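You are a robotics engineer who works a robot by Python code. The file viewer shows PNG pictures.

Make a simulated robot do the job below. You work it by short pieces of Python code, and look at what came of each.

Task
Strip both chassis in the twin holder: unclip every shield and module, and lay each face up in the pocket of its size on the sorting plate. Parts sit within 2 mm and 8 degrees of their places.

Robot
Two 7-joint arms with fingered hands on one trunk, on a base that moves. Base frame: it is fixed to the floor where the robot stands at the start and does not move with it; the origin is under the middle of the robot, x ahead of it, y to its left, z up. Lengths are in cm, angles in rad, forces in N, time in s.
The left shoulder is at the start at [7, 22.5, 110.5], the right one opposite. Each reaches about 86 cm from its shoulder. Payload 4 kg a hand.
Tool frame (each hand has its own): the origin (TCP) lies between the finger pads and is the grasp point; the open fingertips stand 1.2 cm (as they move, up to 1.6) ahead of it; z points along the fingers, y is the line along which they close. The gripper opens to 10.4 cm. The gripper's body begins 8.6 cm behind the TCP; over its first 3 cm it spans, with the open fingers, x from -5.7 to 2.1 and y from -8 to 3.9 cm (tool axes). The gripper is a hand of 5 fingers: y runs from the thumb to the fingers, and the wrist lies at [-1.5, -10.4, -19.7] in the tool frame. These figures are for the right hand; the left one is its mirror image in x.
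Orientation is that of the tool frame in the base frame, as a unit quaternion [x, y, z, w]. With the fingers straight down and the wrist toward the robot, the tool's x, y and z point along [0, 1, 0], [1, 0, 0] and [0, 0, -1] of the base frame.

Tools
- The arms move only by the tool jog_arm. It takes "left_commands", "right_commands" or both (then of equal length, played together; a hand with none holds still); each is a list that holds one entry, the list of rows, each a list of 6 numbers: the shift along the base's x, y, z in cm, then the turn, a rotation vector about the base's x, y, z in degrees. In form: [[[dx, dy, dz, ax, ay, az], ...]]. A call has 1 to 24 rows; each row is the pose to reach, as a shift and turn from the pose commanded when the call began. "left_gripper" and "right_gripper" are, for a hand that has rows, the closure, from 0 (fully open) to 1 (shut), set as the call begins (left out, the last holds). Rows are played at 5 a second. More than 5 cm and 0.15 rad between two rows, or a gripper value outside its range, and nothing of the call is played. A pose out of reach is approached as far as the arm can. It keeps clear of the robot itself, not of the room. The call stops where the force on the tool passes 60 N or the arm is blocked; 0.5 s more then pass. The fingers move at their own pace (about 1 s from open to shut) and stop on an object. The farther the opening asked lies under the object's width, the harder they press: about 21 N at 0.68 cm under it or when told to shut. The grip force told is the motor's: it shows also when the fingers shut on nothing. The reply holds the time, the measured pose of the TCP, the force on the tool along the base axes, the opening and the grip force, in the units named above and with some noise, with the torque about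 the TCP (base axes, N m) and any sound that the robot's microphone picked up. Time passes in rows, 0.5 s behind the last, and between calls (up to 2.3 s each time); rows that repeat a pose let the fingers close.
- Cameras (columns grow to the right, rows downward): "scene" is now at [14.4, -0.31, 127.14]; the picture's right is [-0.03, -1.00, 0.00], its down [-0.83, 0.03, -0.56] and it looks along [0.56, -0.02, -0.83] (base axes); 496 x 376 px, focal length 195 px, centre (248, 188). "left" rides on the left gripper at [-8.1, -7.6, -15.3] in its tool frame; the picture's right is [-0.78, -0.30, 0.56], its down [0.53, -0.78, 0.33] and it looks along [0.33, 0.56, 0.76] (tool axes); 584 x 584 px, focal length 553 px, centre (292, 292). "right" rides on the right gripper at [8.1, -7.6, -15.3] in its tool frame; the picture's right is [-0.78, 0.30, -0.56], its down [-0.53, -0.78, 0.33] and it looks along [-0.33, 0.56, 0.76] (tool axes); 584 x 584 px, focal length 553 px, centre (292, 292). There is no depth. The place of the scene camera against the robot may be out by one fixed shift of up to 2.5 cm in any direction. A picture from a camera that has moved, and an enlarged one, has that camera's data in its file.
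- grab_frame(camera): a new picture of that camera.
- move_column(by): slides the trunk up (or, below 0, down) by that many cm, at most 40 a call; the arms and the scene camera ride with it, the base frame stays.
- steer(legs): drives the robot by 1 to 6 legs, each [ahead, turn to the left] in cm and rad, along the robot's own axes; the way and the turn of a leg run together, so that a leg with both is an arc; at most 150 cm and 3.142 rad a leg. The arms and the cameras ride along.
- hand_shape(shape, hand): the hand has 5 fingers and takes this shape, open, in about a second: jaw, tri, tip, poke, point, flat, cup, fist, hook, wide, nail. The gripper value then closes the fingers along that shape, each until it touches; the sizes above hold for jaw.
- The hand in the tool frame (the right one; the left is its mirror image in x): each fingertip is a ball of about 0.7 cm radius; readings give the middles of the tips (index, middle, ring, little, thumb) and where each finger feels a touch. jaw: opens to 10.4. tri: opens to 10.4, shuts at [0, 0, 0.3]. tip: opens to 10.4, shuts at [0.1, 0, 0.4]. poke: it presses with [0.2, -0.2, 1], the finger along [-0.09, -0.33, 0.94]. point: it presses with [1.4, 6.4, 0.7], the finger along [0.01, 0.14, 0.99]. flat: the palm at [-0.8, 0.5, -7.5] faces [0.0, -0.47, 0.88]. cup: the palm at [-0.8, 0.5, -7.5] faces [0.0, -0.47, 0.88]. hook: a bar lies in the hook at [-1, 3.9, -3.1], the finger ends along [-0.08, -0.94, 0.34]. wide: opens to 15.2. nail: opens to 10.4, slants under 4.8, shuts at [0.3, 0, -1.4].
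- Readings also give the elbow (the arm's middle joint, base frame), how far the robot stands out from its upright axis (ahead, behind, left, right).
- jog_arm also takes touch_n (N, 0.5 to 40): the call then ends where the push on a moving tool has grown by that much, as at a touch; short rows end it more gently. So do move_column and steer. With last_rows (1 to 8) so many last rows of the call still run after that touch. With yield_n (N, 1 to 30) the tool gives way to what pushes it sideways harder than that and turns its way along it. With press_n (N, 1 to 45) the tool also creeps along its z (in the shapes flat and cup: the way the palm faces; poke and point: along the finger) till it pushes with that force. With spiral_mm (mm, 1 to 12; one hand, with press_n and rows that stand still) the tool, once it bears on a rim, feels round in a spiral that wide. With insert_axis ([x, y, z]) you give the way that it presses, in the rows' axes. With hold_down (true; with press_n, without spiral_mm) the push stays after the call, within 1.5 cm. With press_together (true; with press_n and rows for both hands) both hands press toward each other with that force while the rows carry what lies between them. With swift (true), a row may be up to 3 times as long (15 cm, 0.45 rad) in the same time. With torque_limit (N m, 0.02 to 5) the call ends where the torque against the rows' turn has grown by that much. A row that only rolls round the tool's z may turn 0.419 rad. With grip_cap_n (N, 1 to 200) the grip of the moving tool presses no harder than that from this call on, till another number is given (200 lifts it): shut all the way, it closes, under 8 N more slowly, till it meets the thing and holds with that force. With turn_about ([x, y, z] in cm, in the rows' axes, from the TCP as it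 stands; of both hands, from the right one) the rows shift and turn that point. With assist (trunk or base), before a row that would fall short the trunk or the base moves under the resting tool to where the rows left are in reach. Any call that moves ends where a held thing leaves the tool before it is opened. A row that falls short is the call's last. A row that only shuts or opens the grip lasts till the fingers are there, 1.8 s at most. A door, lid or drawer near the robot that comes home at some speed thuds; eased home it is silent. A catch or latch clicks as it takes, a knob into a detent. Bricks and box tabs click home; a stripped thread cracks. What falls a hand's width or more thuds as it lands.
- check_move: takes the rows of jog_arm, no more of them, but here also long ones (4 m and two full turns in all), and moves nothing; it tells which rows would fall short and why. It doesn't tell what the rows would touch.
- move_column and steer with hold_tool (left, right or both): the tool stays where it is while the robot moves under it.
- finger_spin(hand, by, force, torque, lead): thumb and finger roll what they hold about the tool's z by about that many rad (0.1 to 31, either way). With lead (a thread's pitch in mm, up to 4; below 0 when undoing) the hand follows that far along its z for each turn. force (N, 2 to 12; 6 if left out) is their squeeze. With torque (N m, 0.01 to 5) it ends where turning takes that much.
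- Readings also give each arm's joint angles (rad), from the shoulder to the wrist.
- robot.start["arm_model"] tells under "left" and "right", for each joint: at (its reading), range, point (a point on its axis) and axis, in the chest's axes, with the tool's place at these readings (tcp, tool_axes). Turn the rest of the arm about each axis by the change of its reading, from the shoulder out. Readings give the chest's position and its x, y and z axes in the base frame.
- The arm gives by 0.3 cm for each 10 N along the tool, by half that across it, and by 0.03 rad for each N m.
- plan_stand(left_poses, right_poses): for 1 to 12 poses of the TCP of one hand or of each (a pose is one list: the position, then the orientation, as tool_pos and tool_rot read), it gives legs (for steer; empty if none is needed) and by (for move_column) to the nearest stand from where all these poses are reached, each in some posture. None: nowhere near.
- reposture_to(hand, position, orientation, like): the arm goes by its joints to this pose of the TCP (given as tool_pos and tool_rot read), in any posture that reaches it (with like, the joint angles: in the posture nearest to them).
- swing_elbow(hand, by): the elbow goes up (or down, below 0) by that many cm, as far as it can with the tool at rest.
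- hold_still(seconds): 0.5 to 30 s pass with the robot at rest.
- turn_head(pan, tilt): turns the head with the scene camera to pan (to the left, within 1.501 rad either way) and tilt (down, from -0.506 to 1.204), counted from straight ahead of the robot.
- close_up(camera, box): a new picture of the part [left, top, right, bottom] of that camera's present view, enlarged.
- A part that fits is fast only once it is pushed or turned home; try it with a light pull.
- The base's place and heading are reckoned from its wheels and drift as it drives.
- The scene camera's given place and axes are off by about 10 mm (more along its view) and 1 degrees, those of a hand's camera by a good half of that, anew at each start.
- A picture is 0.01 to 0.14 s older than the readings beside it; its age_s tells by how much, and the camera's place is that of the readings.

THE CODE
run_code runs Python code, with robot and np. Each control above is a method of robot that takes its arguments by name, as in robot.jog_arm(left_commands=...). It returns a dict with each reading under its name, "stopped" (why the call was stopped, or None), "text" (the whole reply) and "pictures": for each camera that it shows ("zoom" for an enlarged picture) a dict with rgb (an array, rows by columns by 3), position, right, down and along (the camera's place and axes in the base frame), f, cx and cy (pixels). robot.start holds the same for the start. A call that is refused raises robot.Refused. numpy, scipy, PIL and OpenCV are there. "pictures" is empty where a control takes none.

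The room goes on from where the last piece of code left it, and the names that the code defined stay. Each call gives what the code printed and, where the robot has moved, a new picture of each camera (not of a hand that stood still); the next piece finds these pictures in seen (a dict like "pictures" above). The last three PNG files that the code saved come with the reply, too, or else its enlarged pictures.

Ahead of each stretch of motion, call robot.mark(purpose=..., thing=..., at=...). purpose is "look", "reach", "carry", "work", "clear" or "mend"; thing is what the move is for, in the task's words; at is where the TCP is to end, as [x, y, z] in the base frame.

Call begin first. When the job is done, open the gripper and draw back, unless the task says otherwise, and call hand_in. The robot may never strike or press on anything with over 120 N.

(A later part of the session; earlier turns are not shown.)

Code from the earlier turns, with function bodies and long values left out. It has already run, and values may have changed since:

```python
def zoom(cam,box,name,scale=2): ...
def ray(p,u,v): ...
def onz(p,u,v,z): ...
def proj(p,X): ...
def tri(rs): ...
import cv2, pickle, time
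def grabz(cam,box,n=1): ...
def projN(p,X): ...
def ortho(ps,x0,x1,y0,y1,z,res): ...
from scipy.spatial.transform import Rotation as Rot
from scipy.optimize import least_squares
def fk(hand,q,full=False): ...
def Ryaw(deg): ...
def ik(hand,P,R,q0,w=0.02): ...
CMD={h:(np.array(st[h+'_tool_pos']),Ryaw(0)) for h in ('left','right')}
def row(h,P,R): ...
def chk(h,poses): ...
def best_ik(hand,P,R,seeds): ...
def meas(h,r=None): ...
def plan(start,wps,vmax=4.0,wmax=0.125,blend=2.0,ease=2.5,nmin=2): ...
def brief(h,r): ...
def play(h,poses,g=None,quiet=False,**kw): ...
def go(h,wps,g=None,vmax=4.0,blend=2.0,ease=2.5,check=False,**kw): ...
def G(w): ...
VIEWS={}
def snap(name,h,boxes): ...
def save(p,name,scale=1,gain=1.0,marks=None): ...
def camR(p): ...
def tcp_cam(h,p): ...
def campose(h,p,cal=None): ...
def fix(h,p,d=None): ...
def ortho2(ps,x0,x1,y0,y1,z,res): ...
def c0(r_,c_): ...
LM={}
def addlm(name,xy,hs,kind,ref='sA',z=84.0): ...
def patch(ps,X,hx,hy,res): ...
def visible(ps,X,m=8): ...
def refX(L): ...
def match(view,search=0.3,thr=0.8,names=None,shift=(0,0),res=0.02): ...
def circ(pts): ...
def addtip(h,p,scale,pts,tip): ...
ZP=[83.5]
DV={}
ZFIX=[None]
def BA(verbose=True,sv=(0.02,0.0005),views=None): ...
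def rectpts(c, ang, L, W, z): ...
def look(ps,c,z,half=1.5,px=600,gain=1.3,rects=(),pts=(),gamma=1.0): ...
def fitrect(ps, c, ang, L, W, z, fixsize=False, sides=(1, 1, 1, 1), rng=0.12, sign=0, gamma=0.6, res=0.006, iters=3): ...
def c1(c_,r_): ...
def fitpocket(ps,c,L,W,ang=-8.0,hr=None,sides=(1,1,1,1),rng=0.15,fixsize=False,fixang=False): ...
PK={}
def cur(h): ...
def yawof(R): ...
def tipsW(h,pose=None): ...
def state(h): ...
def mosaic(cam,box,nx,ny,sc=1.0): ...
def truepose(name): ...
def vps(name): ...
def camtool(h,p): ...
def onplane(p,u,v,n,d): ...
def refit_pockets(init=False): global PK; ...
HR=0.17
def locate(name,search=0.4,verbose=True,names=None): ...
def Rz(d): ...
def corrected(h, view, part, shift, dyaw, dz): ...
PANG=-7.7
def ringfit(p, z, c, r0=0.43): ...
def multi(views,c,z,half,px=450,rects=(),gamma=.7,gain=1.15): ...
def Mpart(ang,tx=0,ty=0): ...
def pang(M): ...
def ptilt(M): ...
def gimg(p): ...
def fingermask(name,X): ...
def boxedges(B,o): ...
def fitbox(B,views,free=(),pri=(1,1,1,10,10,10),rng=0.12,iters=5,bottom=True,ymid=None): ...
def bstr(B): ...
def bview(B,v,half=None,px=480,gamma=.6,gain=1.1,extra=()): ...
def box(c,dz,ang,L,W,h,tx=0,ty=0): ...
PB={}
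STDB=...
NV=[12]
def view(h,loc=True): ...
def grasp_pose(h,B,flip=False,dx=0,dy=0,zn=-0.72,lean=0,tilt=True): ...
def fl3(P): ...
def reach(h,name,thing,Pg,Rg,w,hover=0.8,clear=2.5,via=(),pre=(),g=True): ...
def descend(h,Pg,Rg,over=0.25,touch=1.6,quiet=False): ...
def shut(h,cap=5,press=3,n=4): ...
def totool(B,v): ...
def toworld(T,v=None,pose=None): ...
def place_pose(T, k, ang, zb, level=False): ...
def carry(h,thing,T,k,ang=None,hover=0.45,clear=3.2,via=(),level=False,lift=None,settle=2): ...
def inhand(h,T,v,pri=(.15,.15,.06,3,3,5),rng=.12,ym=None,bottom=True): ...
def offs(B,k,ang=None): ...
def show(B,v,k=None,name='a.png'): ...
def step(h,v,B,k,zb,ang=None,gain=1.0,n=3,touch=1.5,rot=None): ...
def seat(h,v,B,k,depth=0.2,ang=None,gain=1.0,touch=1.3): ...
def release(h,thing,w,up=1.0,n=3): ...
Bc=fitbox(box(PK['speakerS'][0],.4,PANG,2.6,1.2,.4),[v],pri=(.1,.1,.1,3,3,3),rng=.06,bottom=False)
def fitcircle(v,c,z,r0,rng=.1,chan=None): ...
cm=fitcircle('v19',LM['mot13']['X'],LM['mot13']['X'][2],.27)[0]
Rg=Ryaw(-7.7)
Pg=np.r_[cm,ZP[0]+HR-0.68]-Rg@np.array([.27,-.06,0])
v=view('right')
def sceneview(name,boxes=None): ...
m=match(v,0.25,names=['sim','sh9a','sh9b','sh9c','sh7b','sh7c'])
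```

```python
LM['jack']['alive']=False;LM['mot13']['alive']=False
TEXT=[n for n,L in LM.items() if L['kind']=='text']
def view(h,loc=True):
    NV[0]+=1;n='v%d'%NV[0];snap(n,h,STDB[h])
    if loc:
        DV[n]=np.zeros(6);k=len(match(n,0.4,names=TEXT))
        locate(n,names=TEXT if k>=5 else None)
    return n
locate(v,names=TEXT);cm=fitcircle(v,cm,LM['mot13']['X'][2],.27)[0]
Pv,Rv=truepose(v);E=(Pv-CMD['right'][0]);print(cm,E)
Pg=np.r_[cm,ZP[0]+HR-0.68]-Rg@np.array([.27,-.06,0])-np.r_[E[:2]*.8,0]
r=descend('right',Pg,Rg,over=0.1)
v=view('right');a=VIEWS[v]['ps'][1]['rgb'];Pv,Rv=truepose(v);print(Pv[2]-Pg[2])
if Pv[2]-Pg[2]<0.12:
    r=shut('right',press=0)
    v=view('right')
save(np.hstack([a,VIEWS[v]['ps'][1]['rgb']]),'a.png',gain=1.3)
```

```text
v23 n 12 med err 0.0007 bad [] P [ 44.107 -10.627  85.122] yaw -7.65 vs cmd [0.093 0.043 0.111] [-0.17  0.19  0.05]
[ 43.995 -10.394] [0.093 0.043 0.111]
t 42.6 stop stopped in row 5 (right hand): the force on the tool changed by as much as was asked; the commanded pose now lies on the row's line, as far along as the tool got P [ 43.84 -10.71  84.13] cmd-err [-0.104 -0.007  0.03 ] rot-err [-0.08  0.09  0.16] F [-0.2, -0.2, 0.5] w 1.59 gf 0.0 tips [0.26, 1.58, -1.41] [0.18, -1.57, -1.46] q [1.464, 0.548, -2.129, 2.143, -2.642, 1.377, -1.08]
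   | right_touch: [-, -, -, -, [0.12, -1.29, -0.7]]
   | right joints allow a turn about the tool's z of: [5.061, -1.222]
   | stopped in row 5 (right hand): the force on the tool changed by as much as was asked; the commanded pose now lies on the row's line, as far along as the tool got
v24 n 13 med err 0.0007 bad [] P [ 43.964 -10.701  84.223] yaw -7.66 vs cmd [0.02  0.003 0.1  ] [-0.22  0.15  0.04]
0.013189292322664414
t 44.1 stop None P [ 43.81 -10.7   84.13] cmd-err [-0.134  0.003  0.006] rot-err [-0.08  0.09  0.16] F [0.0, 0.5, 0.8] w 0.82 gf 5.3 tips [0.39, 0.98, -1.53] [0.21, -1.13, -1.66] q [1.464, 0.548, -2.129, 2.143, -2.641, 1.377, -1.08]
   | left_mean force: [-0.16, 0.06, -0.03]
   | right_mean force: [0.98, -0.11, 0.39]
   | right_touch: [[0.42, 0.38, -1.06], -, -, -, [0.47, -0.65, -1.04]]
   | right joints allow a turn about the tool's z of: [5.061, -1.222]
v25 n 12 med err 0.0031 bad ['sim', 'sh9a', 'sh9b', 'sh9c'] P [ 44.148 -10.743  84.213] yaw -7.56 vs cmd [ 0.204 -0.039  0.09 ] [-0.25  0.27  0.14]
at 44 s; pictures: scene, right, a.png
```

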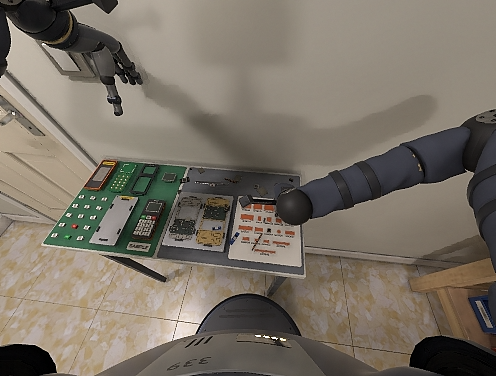

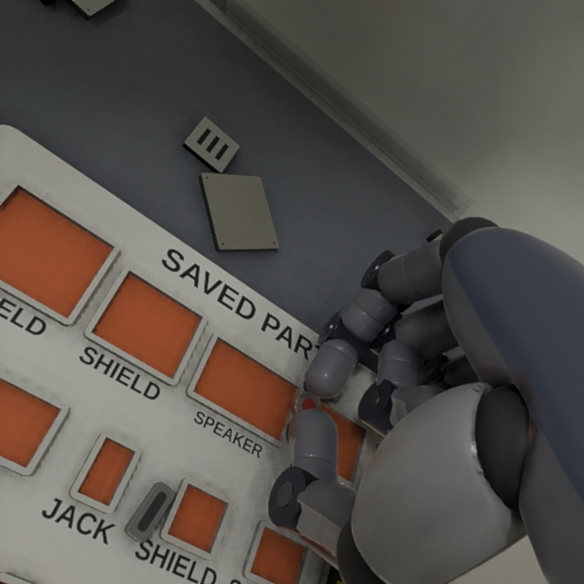

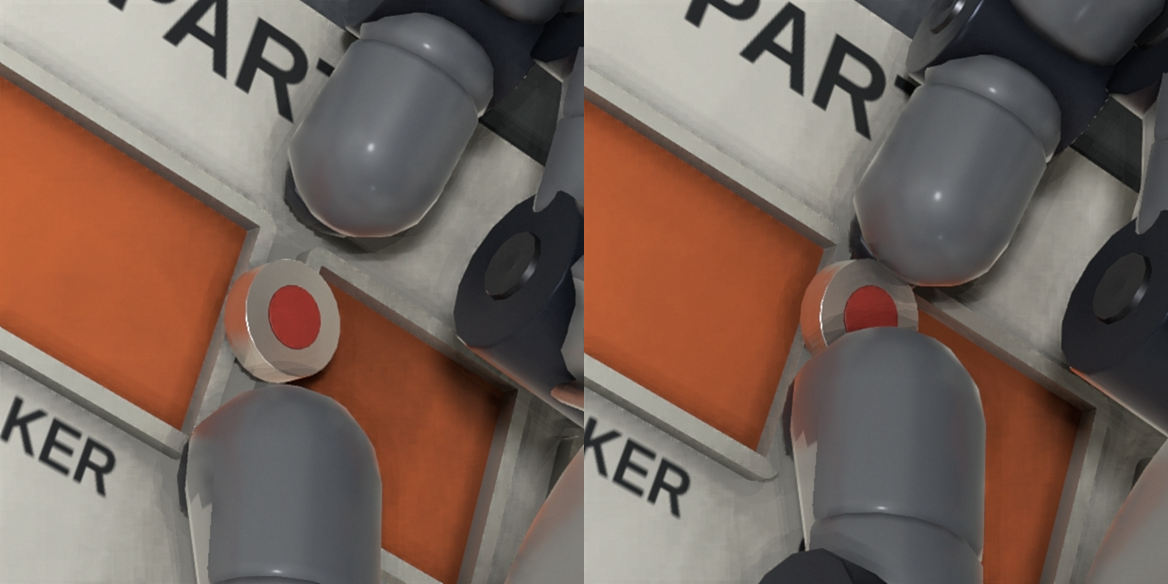

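```python
OFF=[np.array([.2,0,0,0,0,0.])]
def locate(name,search=0.45,verbose=True,names=None):
    v=VIEWS[name];h=v['h'];o0,R0_=campose(h,v['ps'][0]);d0=OFF[0].copy();DV[name]=d0.copy()
    good=names or TEXT
    for s_ in (search,0.12):
        m=match(name,s_,names=good);ns=list(m)
        if len(ns)<2:
            for n in ns:LM[n]['obs'].pop(name,None)
            DV[name]=d0;P,R=truepose(name);print(name,'no landmarks; P',P,'vs cmd',P-CMD[h][0]);return P,R
        X=np.array([LM[n]['X'] for n in ns]);od=np.array([LM[n]['obs'][name] for n in ns]);sg=np.array([.006 if LM[n]['kind']=='text' else .02 for n in ns])
        def res(d):
            D=(X-o0-d[:3])@(Rot.from_rotvec(d[3:]).as_matrix()@R0_);return D[:,:2]-od[:,:2]/od[:,2:]*D[:,2:]
        d=DV[name].copy();w=np.ones(len(ns))
        for it in range(6):
            d=least_squares(lambda d:np.r_[(res(d)/sg[:,None]*w[:,None]).ravel(),(d-d0)/np.r_[.15,.15,.08,.002,.002,.006]],d).x
            w=1/np.sqrt(1+((res(d)/sg[:,None])**2).sum(1)/6)
        DV[name]=d
    e=np.linalg.norm(res(d),axis=1)
    for n,ee in zip(ns,e):
        if ee>0.04: LM[n]['obs'].pop(name,None)
    P,R=truepose(name)
    if len(ns)>=8: OFF[0][[0,1,5]]+=.3*(d-d0)[[0,1,5]]
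    if verbose:print(name,'n',len(ns),'med %.4f'%np.median(e),'bad',[n for n,ee in zip(ns,e) if ee>0.04],'P',P,'yaw %.2f'%yawof(R),'vs cmd',P-CMD[h][0],np.degrees(Rot.from_matrix(R@CMD[h][1].T).as_rotvec()).round(2),'dv',d[:3])
    return P,R
def view(h,loc=True):
    NV[0]+=1;n='v%d'%NV[0];snap(n,h,STDB[h])
    if loc:locate(n)
    else: DV[n]=OFF[0].copy()
    return n
Pv,Rv=locate(v)
zt=LM['mot13']['X'][2]
f=fitcircle(v,[44.07,-10.4],zt,.27,.15);print(f)
B=box(f[0],zt-ZP[0]-.02,-7.7,1,1,.35);T=totool(B,v);print(T['c'])
SH=np.array([.2,0,0])   # plate frame minus commanded frame
PK_=PK['motR'];PK['motR']=(PK_[0]-SH[:2],)+PK_[1:]
r=carry('right','round motor',T,'motR',clear=2.0)
PK['motR']=PK_
v=view('right');B=toworld(T,v)
f=fitcircle(v,B['c'],B['c'][2]+.02,.27,.12);print(f,fitcircle(v,f[0],B['c'][2],.5,.05))
B['c'][:2]=f[0];T=totool(B,v);print(T['c']);offs(B,'motR');show(B,v,'motR')
```

```text
v25 n 12 med 0.0010 bad [] P [ 44.149 -10.736  84.228] yaw -7.53 vs cmd [ 0.205 -0.033  0.105] [-0.2   0.21  0.17] dv [ 0.36  -0.155  0.089]
(array([ 44.137, -10.374]), np.float64(0.29156002640289824), 0.8727272727272727, 55)
[ 0.353 -0.062 -1.016]
t 46.2 stop None P [ 35.92 -10.4   84.98] cmd-err [0.027 0.265 0.306] rot-err [-0.16  0.01 -0.01] F [0.5, -0.8, 0.2] w 0.63 gf 5.0 tips [0.28, 1.06, -1.46] [0.28, -0.99, -1.62] q [1.396, 0.52, -2.169, 2.361, -2.728, 1.607, -0.927]
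   | left_mean force: [0.35, 0.0, -0.37]
   | right_mean force: [0.39, -0.06, -0.37]
   | right_touch: [[0.38, 0.55, -0.87], -, -, -, [0.48, -0.49, -0.95]]
   | right joints allow a turn about the tool's z of: [4.887, -0.175]
v26 n 28 med 0.0006 bad [] P [ 36.184 -10.563  84.929] yaw -7.50 vs cmd [0.291 0.101 0.255] [-0.18  0.06  0.03] dv [ 0.332 -0.111  0.067]
(array([ 36.208, -10.054]), np.float64(0.2403390399507893), 0.94, 50) (array([ 36.238, -10.05 ]), np.float64(0.4377221456628645), 0.7307692307692307, 52)
[ 0.505 -0.044 -1.017]
   off pocket [0.13  0.251] turn 0.03 bottom over rim 0.704
at 46 s; pictures: scene, right, a.png
```

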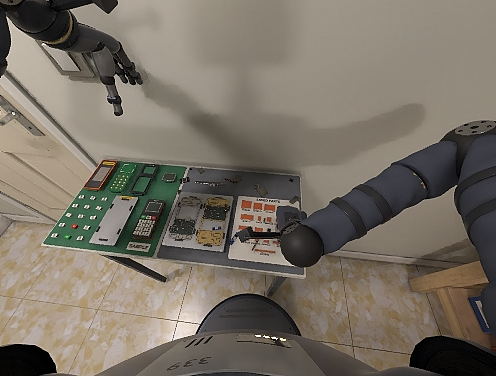

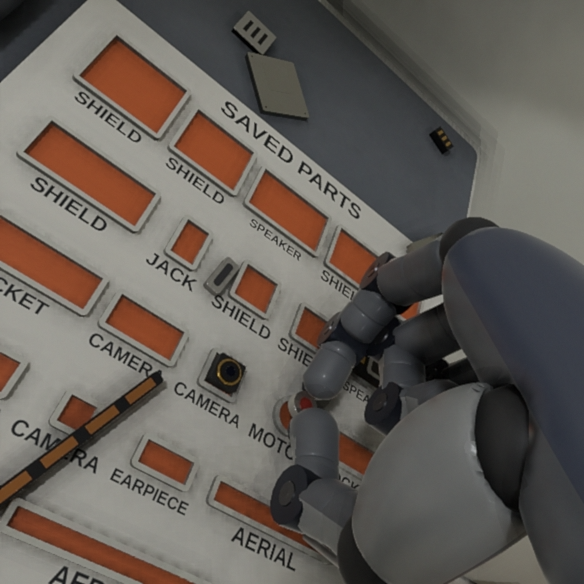

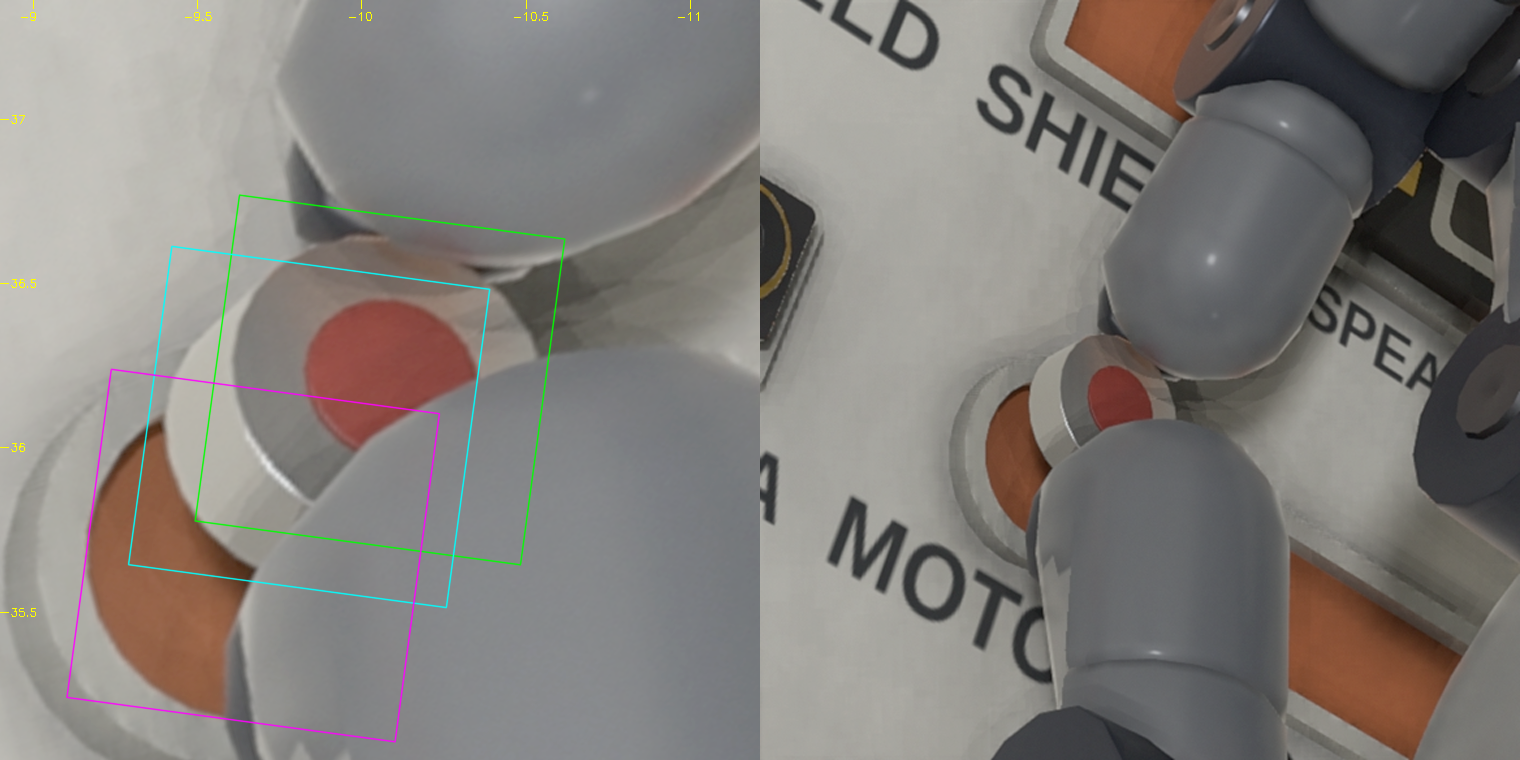

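```python
def fitcyl(B,v,circles,pri=(.15,.15,.05,10,10),rng=.08,ymid=None):
    B0=B;B=dict(B);ps=sorted(vps(v),key=lambda p:-p['f']);p=ps[0];o=p['position']
    for it in range(6):
        A=[];b=[]
        for r0,dz,silh in circles:
            th=np.linspace(0,2*np.pi,72,endpoint=False);n=np.c_[np.cos(th),np.sin(th),0*th]@B['M'].T;t=np.c_[-np.sin(th),np.cos(th),0*th]@B['M'].T
            X=B['c']+r0*n+dz*B['M'][:,2];ok=~fingermask(v,X)
            if silh: ok&=((o-X)*n).sum(1)>2
            ns=np.arange(-rng,rng,.003);uv=projN(p,X[:,None]+ns[None,:,None]*n[:,None]).astype(np.float32)
            S=cv2.GaussianBlur(cv2.remap(gimg(p),uv[...,0]-.5,uv[...,1]-.5,cv2.INTER_CUBIC),(0,0),sigmaX=2,sigmaY=.5)
            D=np.linalg.norm(np.gradient(S,axis=1),axis=2)/.003
            for i in np.nonzero(ok)[0]:
                j=(D[i]*np.exp(-.5*(ns/rng)**2)).argmax()
                if D[i,j]<.6:continue
                N=np.cross(t[i],X[i]-o);N/=np.linalg.norm(N);A.append(np.r_[N,(np.cross(X[i]-B['c'],N)@B['M'])[:2]]);b.append(ns[j]*(N@n[i]))
        A=np.array(A);b=np.array(b);sp=np.r_[pri[:3],np.radians(pri[3:])];x0=np.r_[B0['c']-B['c'],Rot.from_matrix(B['M'].T@B0['M']).as_rotvec()[:2]];w=np.ones(len(b))
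        for _ in range(10):
            x=np.linalg.solve((A.T*w)@A/.015**2+np.diag(1/sp**2),(A.T*w)@b/.015**2+x0/sp**2);e=b-A@x;w=1/(1+(e/.009)**2)
        B['c']=B['c']+x[:3];B['M']=B['M']@Rot.from_rotvec(np.r_[x[3:],0]).as_matrix();rng=max(.03,rng*.75)
    B['q']=float((np.abs(e)<.01).mean());B['n']=len(b);return B
CYL=[(.27,.02,0),(.5,0,0),(.5,-.35,1)]
Bt=fitcyl(box([43.99,-10.39],.52,-7.7,1,1,.35),'v23',CYL);print('on rims',bstr(Bt))
Bt=fitcyl(box([44.13,-10.38],.52,-7.7,1,1,.35),'v25',CYL);print('pinched',bstr(Bt),totool(Bt,'v25')['c'])
B=fitcyl(B,v,CYL,pri=(.15,.15,.03,10,10));print(bstr(B));T=totool(B,v);print(T['c'],T['c']-.35*T['M'][:,2]);offs(B,'motR')
def showcyl(B,v):
    p=max(vps(v),key=lambda p:p['f']);im=cv2.resize((255*(p['rgb']/255.)**.7).astype(np.uint8),None,fx=2,fy=2,interpolation=cv2.INTER_CUBIC)
    th=np.linspace(0,2*np.pi,72);n=np.c_[np.cos(th),np.sin(th),0*th]
    for r0,dz,_ in CYL: cv2.polylines(im,[(projN(p,B['c']+r0*n@B['M'].T+dz*B['M'][:,2])*2*16).astype(np.int32)],False,(0,255,0),1,cv2.LINE_AA,4)
    cv2.polylines(im,[(projN(p,np.r_[PK['motR'][0],ZP[0]+HR]+.54*n)*2*16).astype(np.int32)],False,(255,0,255),1,cv2.LINE_AA,4)
    save(im[250:950,200:900],'a.png')
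showcyl(B,v)
```

```text
on rims c [ 44.001 -10.402  85.231] (top-plate 0.511) ang -7.70 tilt [-0.2 -0.3] L 1.000 W 1.000 h 0.350 q 0.86 n 151 sdz 0.000
pinched c [ 44.169 -10.386  85.208] (top-plate 0.488) ang -7.59 tilt [ 7.2 -1. ] L 1.000 W 1.000 h 0.350 q 0.81 n 100 sdz 0.000 [ 0.345 -0.029 -0.981]
c [ 36.205 -10.102  85.934] (top-plate 1.214) ang -7.55 tilt [-13.5   0.3] L 1.000 W 1.000 h 0.350 q 0.89 n 93 sdz 0.000
[ 0.457 -0.041 -1.006] [ 0.46  -0.122 -0.666]
   off pocket [0.045 0.216] turn 0.15 bottom over rim 0.703
at 46 s; pictures: a.png
```

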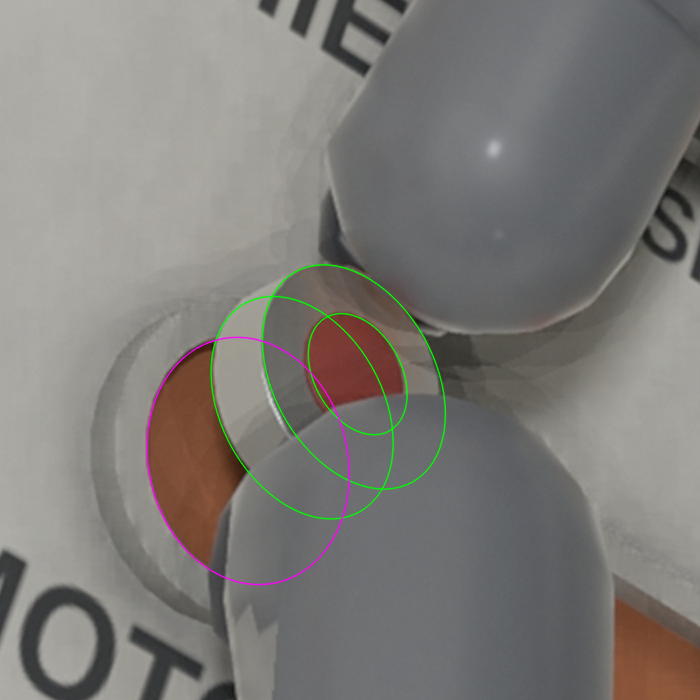

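```python
def slide(B,v,dz):
    o=vps(v)[0]['position'];B=dict(B);d=B['c']-o;B['c']=B['c']+d*dz/d[2];return B
B=fitcyl(slide(B,v,-.09),v,CYL,pri=(.15,.15,.005,10,10));T=totool(B,v);print(T['c'])
r=step('right',v,B,'motR',0.17,gain=.85)
v=view('right');B=fitcyl(toworld(T,v),v,CYL,pri=(.1,.1,.005,5,5),rng=.05);print(bstr(B));T=totool(B,v);print(T['c']);offs(B,'motR');showcyl(B,v)
```

```text
[ 0.408  0.006 -0.916]
   off pocket [0.084 0.16 ] turn 0.15 bottom over rim 0.613
t 47.0 stop None P [ 35.78 -10.52  84.38] cmd-err [-0.04   0.281  0.149] rot-err [-0.08  0.09  0.14] F [-0.6, 0.4, 0.0] w 0.63 gf 4.8 tips [0.28, 1.06, -1.46] [0.28, -0.99, -1.62] q [1.388, 0.525, -2.182, 2.356, -2.745, 1.6, -0.923]
   | right_touch: [[0.44, 0.57, -0.82], -, -, -, [0.47, -0.54, -0.87]]
   | right joints allow a turn about the tool's z of: [4.887, -0.175]
v27 n 27 med 0.0006 bad [] P [ 36.048 -10.799  84.424] yaw -7.51 vs cmd [0.228 0.002 0.193] [-0.2   0.12  0.17] dv [ 0.292 -0.02   0.055]
c [ 36.111 -10.39   85.338] (top-plate 0.618) ang -7.57 tilt [-13.7   0. ] L 1.000 W 1.000 h 0.350 q 0.84 n 93 sdz 0.000
[ 0.411  0.008 -0.916]
   off pocket [-0.05  -0.073] turn 0.13 bottom over rim 0.108
at 47 s; pictures: scene, right, a.png
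```

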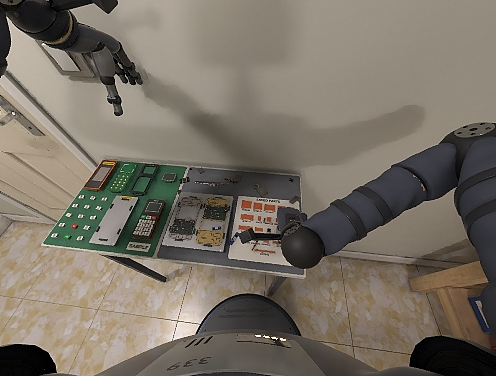

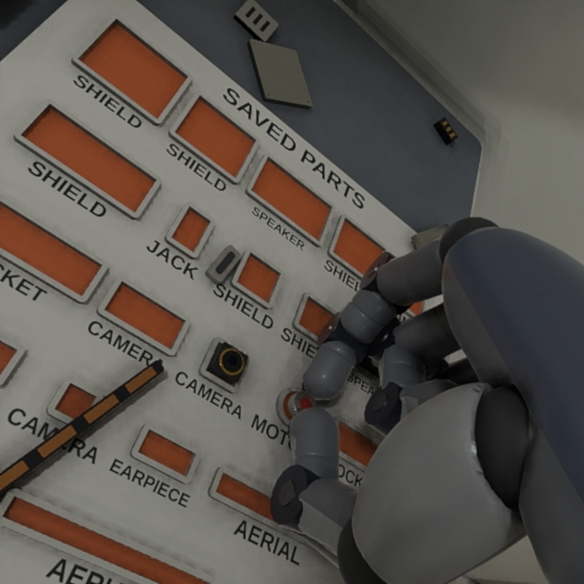

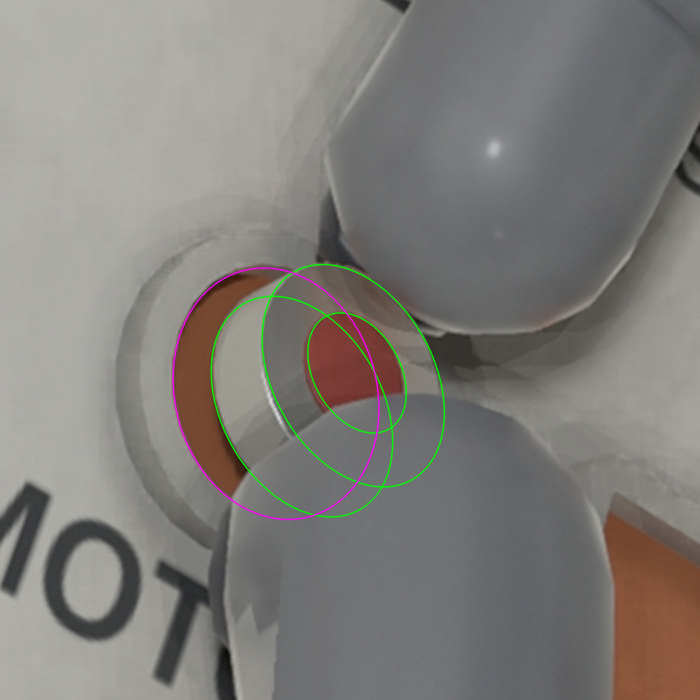

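```python
r=seat('right',v,B,'motR',0.1,gain=.75)
v=view('right');B=fitcyl(toworld(T,v),v,CYL[:2],pri=(.1,.1,.005,5,5),rng=.06);print(bstr(B));T=totool(B,v);print(T['c']);offs(B,'motR');showcyl(B,v)
```

```text
off pocket [-0.05  -0.073] turn 0.13 bottom over rim 0.108
t 48.6 stop stopped in row 4 (right hand): the force on the tool changed by as much as was asked; the commanded pose now lies on the row's line, as far along as the tool got P [ 35.87 -10.66  84.14] cmd-err [0.012 0.086 0.117] rot-err [-0.08  0.09  0.14] F [-0.8, -0.2, 0.5] w 0.64 gf 5.1 tips [0.32, 0.89, -1.39] [0.28, -0.99, -1.62] q [1.384, 0.524, -2.182, 2.351, -2.749, 1.599, -0.923]
   | right_touch: [[0.48, 0.51, -0.79], -, -, -, [0.53, -0.48, -0.87]]
   | right joints allow a turn about the tool's z of: [4.887, -0.175]
   | stopped in row 4 (right hand): the force on the tool changed by as much as was asked; the commanded pose now lies on the row's line, as far along as the tool got
v28 n 27 med 0.0006 bad [] P [ 36.084 -10.764  84.248] yaw -7.52 vs cmd [ 0.226 -0.019  0.124] [-0.18  0.11  0.16] dv [ 0.218  0.098 -0.037]
c [ 36.14  -10.315  85.162] (top-plate 0.442) ang -7.57 tilt [-11.7  -0.3] L 1.000 W 1.000 h 0.350 q 0.83 n 66 sdz 0.000
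[ 0.45  -0.005 -0.916]
   off pocket [-0.01  -0.002] turn 0.13 bottom over rim -0.071
at 49 s; pictures: scene, a.png
```

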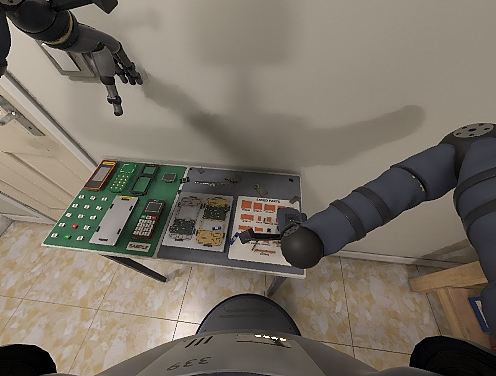

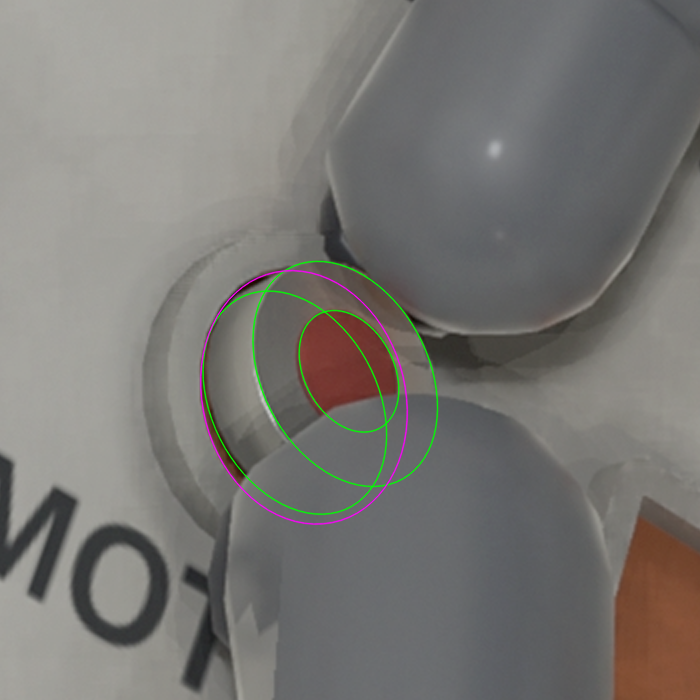

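```python
r=release('right','round motor',1.3)
v=view('right')
Bc=fitcyl(box(PK['motR'][0],.35,-7.7,1,1,.35),v,CYL[:2],pri=(.1,.1,.01,10,10));print(bstr(Bc));showcyl(Bc,v)
A0=dict(PB['aerialL']);A0['W']=.4;A0['L']=5.5
A1=fitbox(A0,['sA','sB','v7','v8','v12'],rng=.06,free='h');print(bstr(A1))
A2=fitbox(A1,['sC','v26','v27','v28',v],rng=.15);print(bstr(A2))
save(np.hstack([bview(A2,vv,px=700) for vv in ('sC',v)]),'b.png')
```

```text
t 50.6 stop None P [ 35.72 -10.76  85.12] cmd-err [-0.138 -0.014 -0.003] rot-err [-0.08  0.09  0.14] F [0.1, -0.3, 1.2] w 1.32 gf 0.1 tips [0.29, 1.39, -1.4] [0.23, -1.43, -1.52] q [1.401, 0.529, -2.168, 2.374, -2.726, 1.611, -0.929]
   | right joints allow a turn about the tool's z of: [4.887, -0.175]
v29 n 27 med 0.0007 bad [] P [ 36.043 -10.746  85.19 ] yaw -7.53 vs cmd [ 0.185 -0.     0.067] [-0.2   0.1   0.15] dv [ 0.246 -0.147  0.152]
c [ 36.083 -10.244  85.07 ] (top-plate 0.350) ang -7.69 tilt [ 0.3 -0.3] L 1.000 W 1.000 h 0.350 q 0.92 n 138 sdz 0.000
c [33.22  -3.827 85.113] (top-plate 0.393) ang 56.32 tilt [-6.6 -3.2] L 5.500 W 0.400 h 0.479 q 0.93 n 1269 sdz 0.006
c [33.384 -3.909 84.774] (top-plate 0.054) ang 57.03 tilt [-9.9 -0.8] L 5.500 W 0.400 h 0.479 q 0.70 n 1220 sdz 0.015
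at 51 s; pictures: scene, right, a.png, b.png
```

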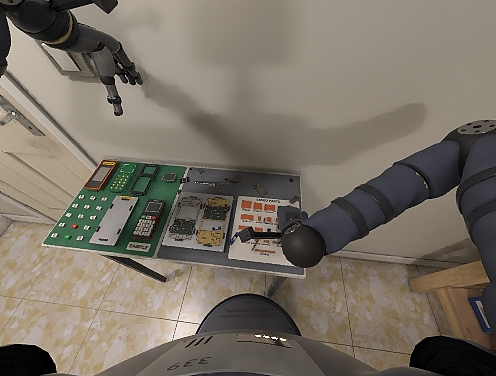

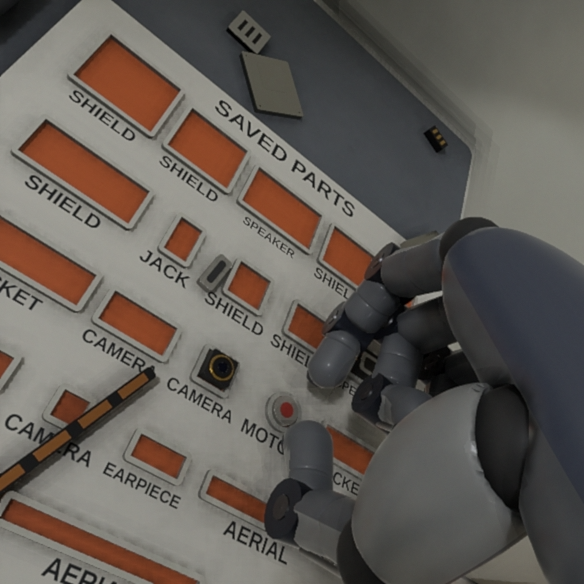

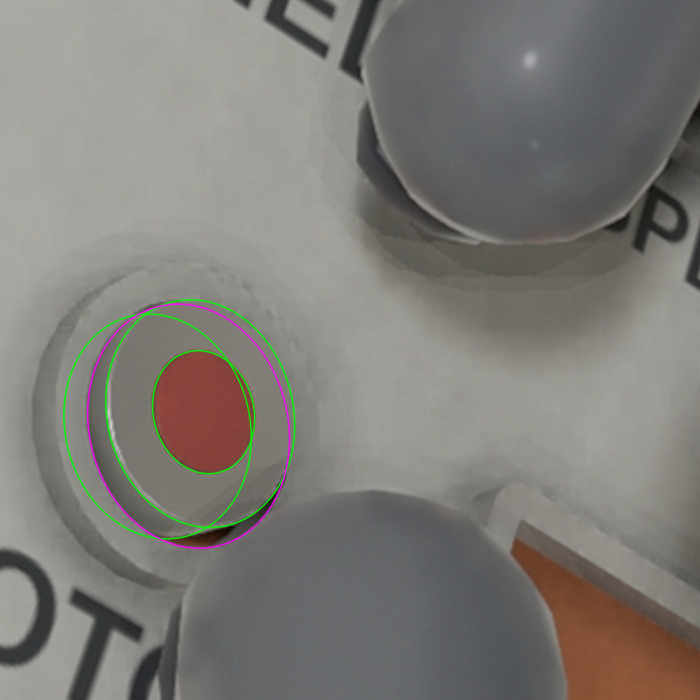

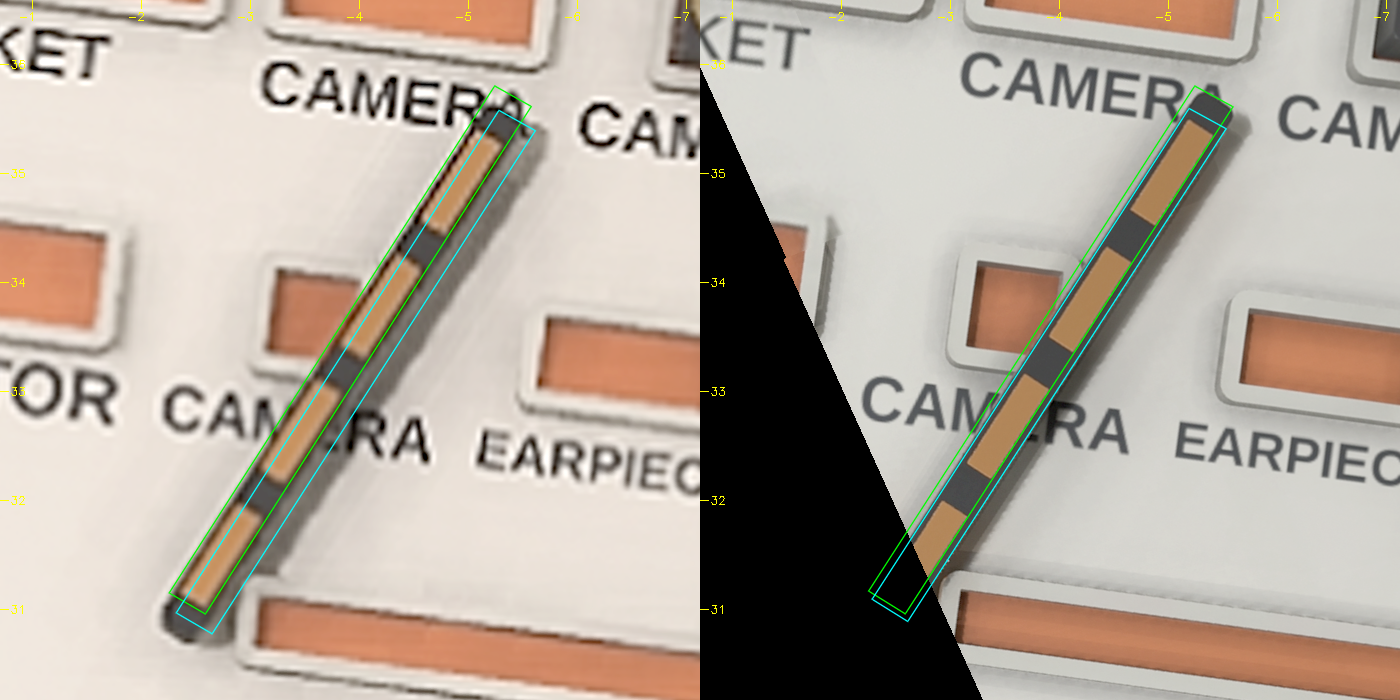

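```python
def padfit(v,c,ang,z,offs_,l,w):
    out=[]
    for s in offs_:
        cc=np.array(c[:2])+s*Mpart(ang)[:2,0]
        if not visible(vps(v),np.r_[cc,z]): out.append(None);continue
        f=fitrect(vps(v),cc,ang,l,w,z,rng=.07,gamma=.8);out.append(f)
    return out
res={vv:padfit(vv,[33.19,-3.83],57,ZP[0]+.48,[-1.92,-.64,.64,1.92],.95,.27) for vv in ('sA','sB','v7','v8','v12','v27','v29')}
for vv in res: print(vv,[None if f is None else (f[0].round(2).tolist(),round(f[2],2),round(f[3],2),round(f[4],1)) for f in res[vv]])
for grp in (('sA','sB','v7','v8','v12'),('v7','v27','v29')):
  for i in range(4):
    rs=[]
    for vv in grp:
        f=res[vv][i]
        if f is None or f[4]<.5:continue
        o=vps(vv)[0]['position'];d=np.r_[f[0],ZP[0]+.48]-o;rs.append((o,d/np.linalg.norm(d)))
    if len(rs)>1:
        X,e=tri(rs);print(i,X,X[2]-ZP[0],np.round(e,3))
save(np.hstack([look(vps(vv),[33.2,-3.83],ZP[0]+.48,3,700,gamma=.5) for vv in ('v8','v29')]),'a.png')
```

```text
sA [([31.64, -2.83], np.float64(1.06), np.float64(0.32), 0.9), ([32.55, -3.41], np.float64(0.98), np.float64(0.33), 0.9), ([33.72, -4.15], np.float64(0.99), np.float64(0.32), 0.9), ([34.89, -4.89], np.float64(1.0), np.float64(0.33), 1.0)]
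sB [([31.65, -2.83], np.float64(1.06), np.float64(0.33), 0.8), ([32.56, -3.41], np.float64(0.98), np.float64(0.34), 0.9), ([33.71, -4.15], np.float64(0.98), np.float64(0.32), 0.8), ([34.87, -4.89], np.float64(0.98), np.float64(0.33), 1.0)]
v7 [([31.57, -2.77], np.float64(1.08), np.float64(0.26), 0.9), ([32.63, -3.49], np.float64(1.02), np.float64(0.26), 1.0), ([33.68, -4.2], np.float64(0.98), np.float64(0.27), 1.0), ([34.83, -4.98], np.float64(0.99), np.float64(0.27), 1.0)]
v8 [([31.54, -2.74], np.float64(0.79), np.float64(0.26), 1.0), ([32.61, -3.47], np.float64(1.11), np.float64(0.27), 1.0), ([33.68, -4.2], np.float64(0.98), np.float64(0.27), 1.0), ([34.83, -4.98], np.float64(1.0), np.float64(0.27), 1.0)]
v12 [([31.52, -2.74], np.float64(1.0), np.float64(0.26), 1.0), ([32.63, -3.49], np.float64(0.74), np.float64(0.26), 1.0), ([33.68, -4.2], np.float64(0.98), np.float64(0.27), 1.0), ([34.83, -4.98], np.float64(0.99), np.float64(0.27), 1.0)]
v27 [([31.68, -2.81], np.float64(0.84), np.float64(0.33), 0.8), ([32.61, -3.46], np.float64(0.95), np.float64(0.27), 1.0), ([33.76, -4.16], np.float64(0.96), np.float64(0.33), 1.0), ([34.89, -4.89], np.float64(0.96), np.float64(0.33), 1.0)]
v29 [([31.66, -2.8], np.float64(0.79), np.float64(0.33), 0.8), ([32.61, -3.45], np.float64(0.95), np.float64(0.27), 1.0), ([33.76, -4.16], np.float64(0.96), np.float64(0.33), 1.0), ([34.89, -4.89], np.float64(0.96), np.float64(0.33), 1.0)]
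0 [31.573 -2.776 85.244] 0.5236654328633534 [0.07  0.084 0.021 0.056 0.078]
1 [32.59  -3.442 85.238] 0.5181237001489762 [0.059 0.057 0.046 0.017 0.053]
2 [33.654 -4.141 85.336] 0.6161811626591742 [0.002 0.003 0.002 0.003 0.002]
3 [34.776 -4.873 85.43 ] 0.7099648704234482 [0.001 0.006 0.004 0.005 0.   ]
0 [31.635 -2.798 85.188] 0.4676362310539588 [0.071 0.048 0.024]
1 [32.596 -3.436 85.332] 0.6123592510051452 [0.018 0.01  0.008]
2 [33.657 -4.086 85.521] 0.800636307088908 [0.042 0.019 0.023]
3 [34.716 -4.759 85.705] 0.9850728402913802 [0.018 0.006 0.013]
at 51 s; pictures: a.png
```

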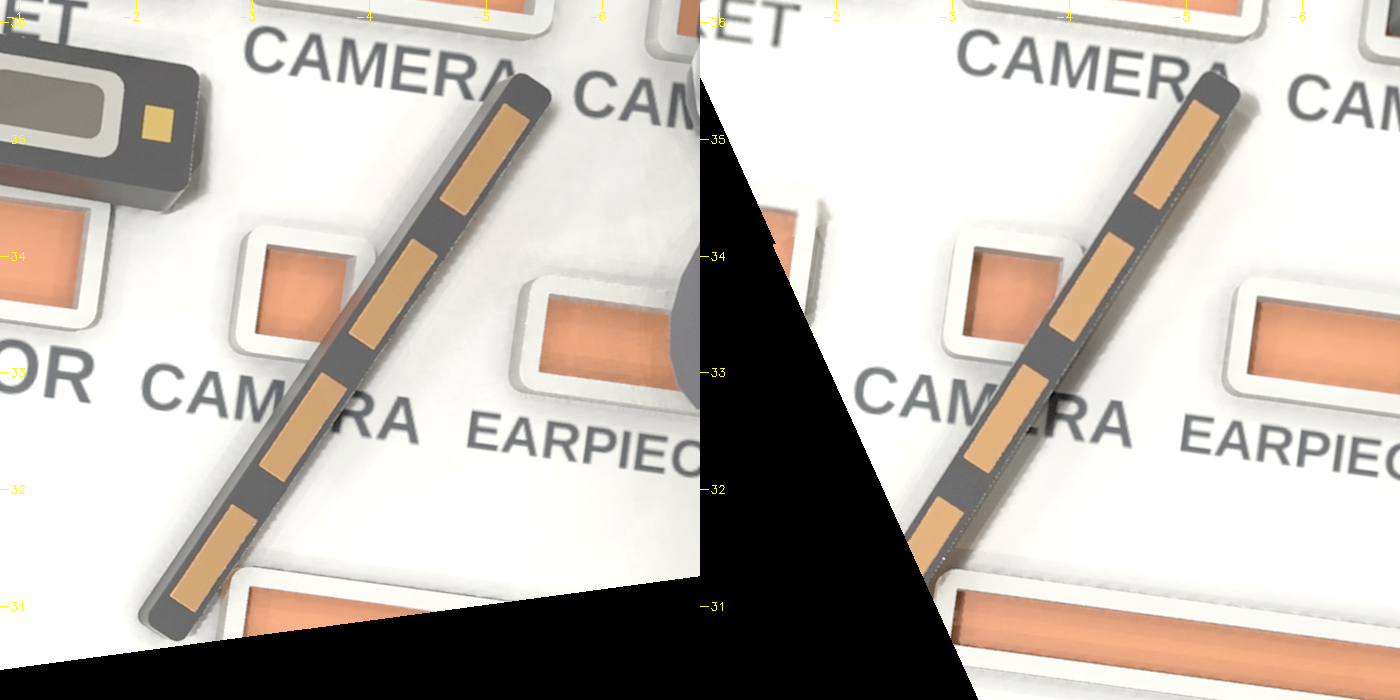

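```python
def alledges(B,o,bottom=True):
    out=[];ol=B['M'].T@(o-B['c']);rects=[] if B.get('nobox') else [(0,0,B['L'],B['W'],0,True)]
    rects+=[tuple(f)+(False,) for f in B.get('feat',[])]
    for cx,cy,L,W,dz,isbox in rects:
        for n,t,d,l in (([0,1,0],[1,0,0],W/2,L),([0,-1,0],[1,0,0],W/2,L),([1,0,0],[0,1,0],L/2,W),([-1,0,0],[0,1,0],L/2,W)):
            n=np.array(n,float);t=np.array(t,float);m=min(.14 if isbox else .05,l/3);ts=np.linspace(-l/2+m,l/2-m,max(6,int(l/.06)))
            vis=(ol@n-d)/ol[2] if isbox else -1
            Xl=ts[:,None]*t+d*n+np.array([cx,cy,dz]);out.append((Xl,n,t,0,vis,isbox))
            if vis>0 and bottom: out.append((Xl-[0,0,B['h']],n,t,1,vis,isbox))
    return out
def fitbox(B,views,free=(),pri=(1,1,1,10,10,10),rng=0.12,iters=5,bottom=True,ymid=None):
    B0=B;B=dict(B);B['c']=np.array(B['c'],float)
    for it in range(iters):
        A=[];b=[];wt=[]
        for v in views:
            ps=sorted(vps(v),key=lambda p:-p['f']);o=ps[0]['position'];sc=VIEWS[v]['h']=='scene'
            for Xl,n,t,bot,vis,isbox in alledges(B,o,bottom):
                X=B['c']+Xl@B['M'].T;rr=rng
                if vis>0:
                    rr=min(rng,max(.025,vis*B['h']*.6))
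                    if vis*B['h']<(.08 if sc else .03): continue
                ns=np.arange(-rr,rr+1e-9,.003);nw=B['M']@n;tw=B['M']@t;done=fingermask(v,X)
                for p in ps:
                    uv=projN(p,X[:,None,:]+ns[None,:,None]*nw).astype(np.float32);H_,W_=p['rgb'].shape[:2]
                    ok=(uv[...,0].min(1)>2)&(uv[...,0].max(1)<W_-2)&(uv[...,1].min(1)>2)&(uv[...,1].max(1)<H_-2)&~done
                    if not ok.any():continue
                    done|=ok
                    S=cv2.remap(gimg(p),uv[...,0]-.5,uv[...,1]-.5,cv2.INTER_CUBIC)
                    S=cv2.GaussianBlur(S,(0,0),sigmaX=2.0,sigmaY=.8);Gd=np.gradient(S,axis=1)/.003
                    D=np.linalg.norm(Gd,axis=2)
                    key=B.get('boxvec') if isbox else B.get('featvec')
                    if key is not None: D=-(Gd@np.array(key,np.float32))
                    for i in np.nonzero(ok)[0]:
                        j=(D[i]*np.exp(-.5*(ns/rr)**2)).argmax()
                        if j in(0,len(ns)-1) or D[i,j]<.6: continue
                        N=np.cross(tw,X[i]-o);N/=np.linalg.norm(N)
                        A.append(np.r_[N,np.cross(X[i]-B['c'],N)@B['M'],.5*(N@nw)*(n[0]!=0)*isbox,.5*(N@nw)*(n[1]!=0)*isbox,-(N@B['M'][:,2])*bot]);b.append(ns[j]*(N@nw));wt.append(1/(.04 if sc else .015))
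        A=np.array(A);b=np.array(b);wt=np.array(wt)
        sp=np.r_[pri[:3],np.radians(pri[3:]),[.2 if k in free else 1e-5 for k in 'LWh']]
        x0=np.r_[B0['c']-B['c'],Rot.from_matrix(B['M'].T@B0['M']).as_rotvec(),B0['L']-B['L'],B0['W']-B['W'],B0['h']-B['h']]
        Hp=np.diag(1/sp**2);gp=x0/sp**2
        if ymid is not None:
            a=np.r_[ymid[1],np.zeros(6)];Hp=Hp+np.outer(a,a)/ymid[2]**2;gp=gp+a*((ymid[0]-B['c'])@ymid[1])/ymid[2]**2
        w=np.ones(len(b))
        for _ in range(10):
            Hh=(A.T*w*wt**2)@A+Hp;x=np.linalg.solve(Hh,(A.T*w*wt**2)@b+gp);e=(b-A@x)*wt;w=1/(1+(e/.6)**2)
        B['c']=B['c']+x[:3];B['M']=B['M']@Rot.from_rotvec(x[3:6]).as_matrix();B['L']+=x[6];B['W']+=x[7];B['h']+=x[8]
        rng=max(.035,rng*.7)
    B['q']=float((np.abs(e)<.7).mean());B['n']=len(b);B['sd']=np.sqrt(np.diag(np.linalg.inv(Hh)))
    return B
def bview(B,v,half=None,px=480,gamma=.6,gain=1.1,extra=()):
    half=half or np.hypot(B['L'],B['W'])/2+.45;ps=vps(v);o=ps[0]['position'];z=B['c'][2]
    sg=np.array([[1,1,0],[1,-1,0],[-1,-1,0],[-1,1,0]]);cs=sg*[B['L']/2,B['W']/2,0]
    def fl(X): return o+(X-o)*((z-o[2])/(X[:,2]-o[2]))[:,None]
    rs=[fl(B['c']+cs@B['M'].T),fl(B['c']+(cs-[0,0,B['h']])@B['M'].T)]+[fl(e) for e in extra]
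    rs+=[fl(B['c']+(sg*[f[2]/2,f[3]/2,0]+[f[0],f[1],f[4]])@B['M'].T) for f in B.get('feat',[])]
    return look(ps,B['c'],z,half,px,gamma=gamma,gain=gain,rects=rs)
A=box([33.1,-3.78],.55,56.8,5.5,.4,.35,ty=-4)
best=None
for pitch in (1.31,1.325,1.34):
    A.update(feat=[(s*pitch,0,.97,.27,.02) for s in (-1.5,-.5,.5,1.5)],nobox=True,featvec=[1,0.3,-1])
    f=fitbox(A,['sA','v7','v8','v12'],rng=.1,pri=(1,1,1,3,5,5));print(pitch,bstr(f))
    if best is None or f['q']>best['q']:best=f
A=fitbox(best,['v26','v27','v28','v29'],pri=(.3,.3,.02,2,1,3));print(bstr(A));PB['aerialL']=A
SH=np.array([.2,.03,0])
A['M']=Mpart(pang(A['M']),0,-4)
Pg,Rg=grasp_pose('right',A,zn=-.70);Pg=Pg-SH;Pg[2]=ZP[0]+.21-.70;print(Pg)
r=reach('right','aerialL','long aerial',Pg,Rg,1.0,clear=1.6)
v=view('right');B=fitbox(A,[v],pri=(.3,.3,.02,2,1,3));print(bstr(B));show(B,v)
```

```text
1.31 c [33.099 -3.79  85.226] (top-plate 0.506) ang 57.70 tilt [ 1.6 -6.6] L 5.500 W 0.400 h 0.350 q 0.87 n 704 sdz 0.008
1.325 c [33.099 -3.792 85.219] (top-plate 0.499) ang 57.41 tilt [ 1.7 -5.6] L 5.500 W 0.400 h 0.350 q 0.92 n 704 sdz 0.008
1.34 c [33.104 -3.801 85.202] (top-plate 0.482) ang 57.06 tilt [ 1.4 -4.4] L 5.500 W 0.400 h 0.350 q 0.98 n 704 sdz 0.008
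c [33.169 -3.815 85.196] (top-plate 0.476) ang 57.19 tilt [ 1.6 -0.9] L 5.500 W 0.400 h 0.350 q 1.00 n 640 sdz 0.018
[33.273 -3.97  84.23 ]
right hand would fall short: row 7, 8 (row 7: joint 5 at its end (1 is at the shoulder); short by 0.8 cm and 0.14 rad; another posture of the arm reaches the last pose; with assist the robot looks for a place from which the rows are in reach)
right fingertips at the last pose, as now bent (base frame): [[33.6, -2.5, 86.5], [33.5, -4.5, 89.8], [34.6, -5.6, 90.8], [35.4, -6.3, 91.5], [32.2, -4.9, 86.6]]
Traceback (most recent call last):
  File "code58", line 69, in <module>
    r=reach('right','aerialL','long aerial',Pg,Rg,1.0,clear=1.6)
  File "code41", line 29, in reach
    if 'would fall short' in t: print(t);raise RuntimeError('short')
                                         ^^^^^^^^^^^^^^^^^^^^^^^^^^^
RuntimeError: short
at 51 s; pictures: scene
```

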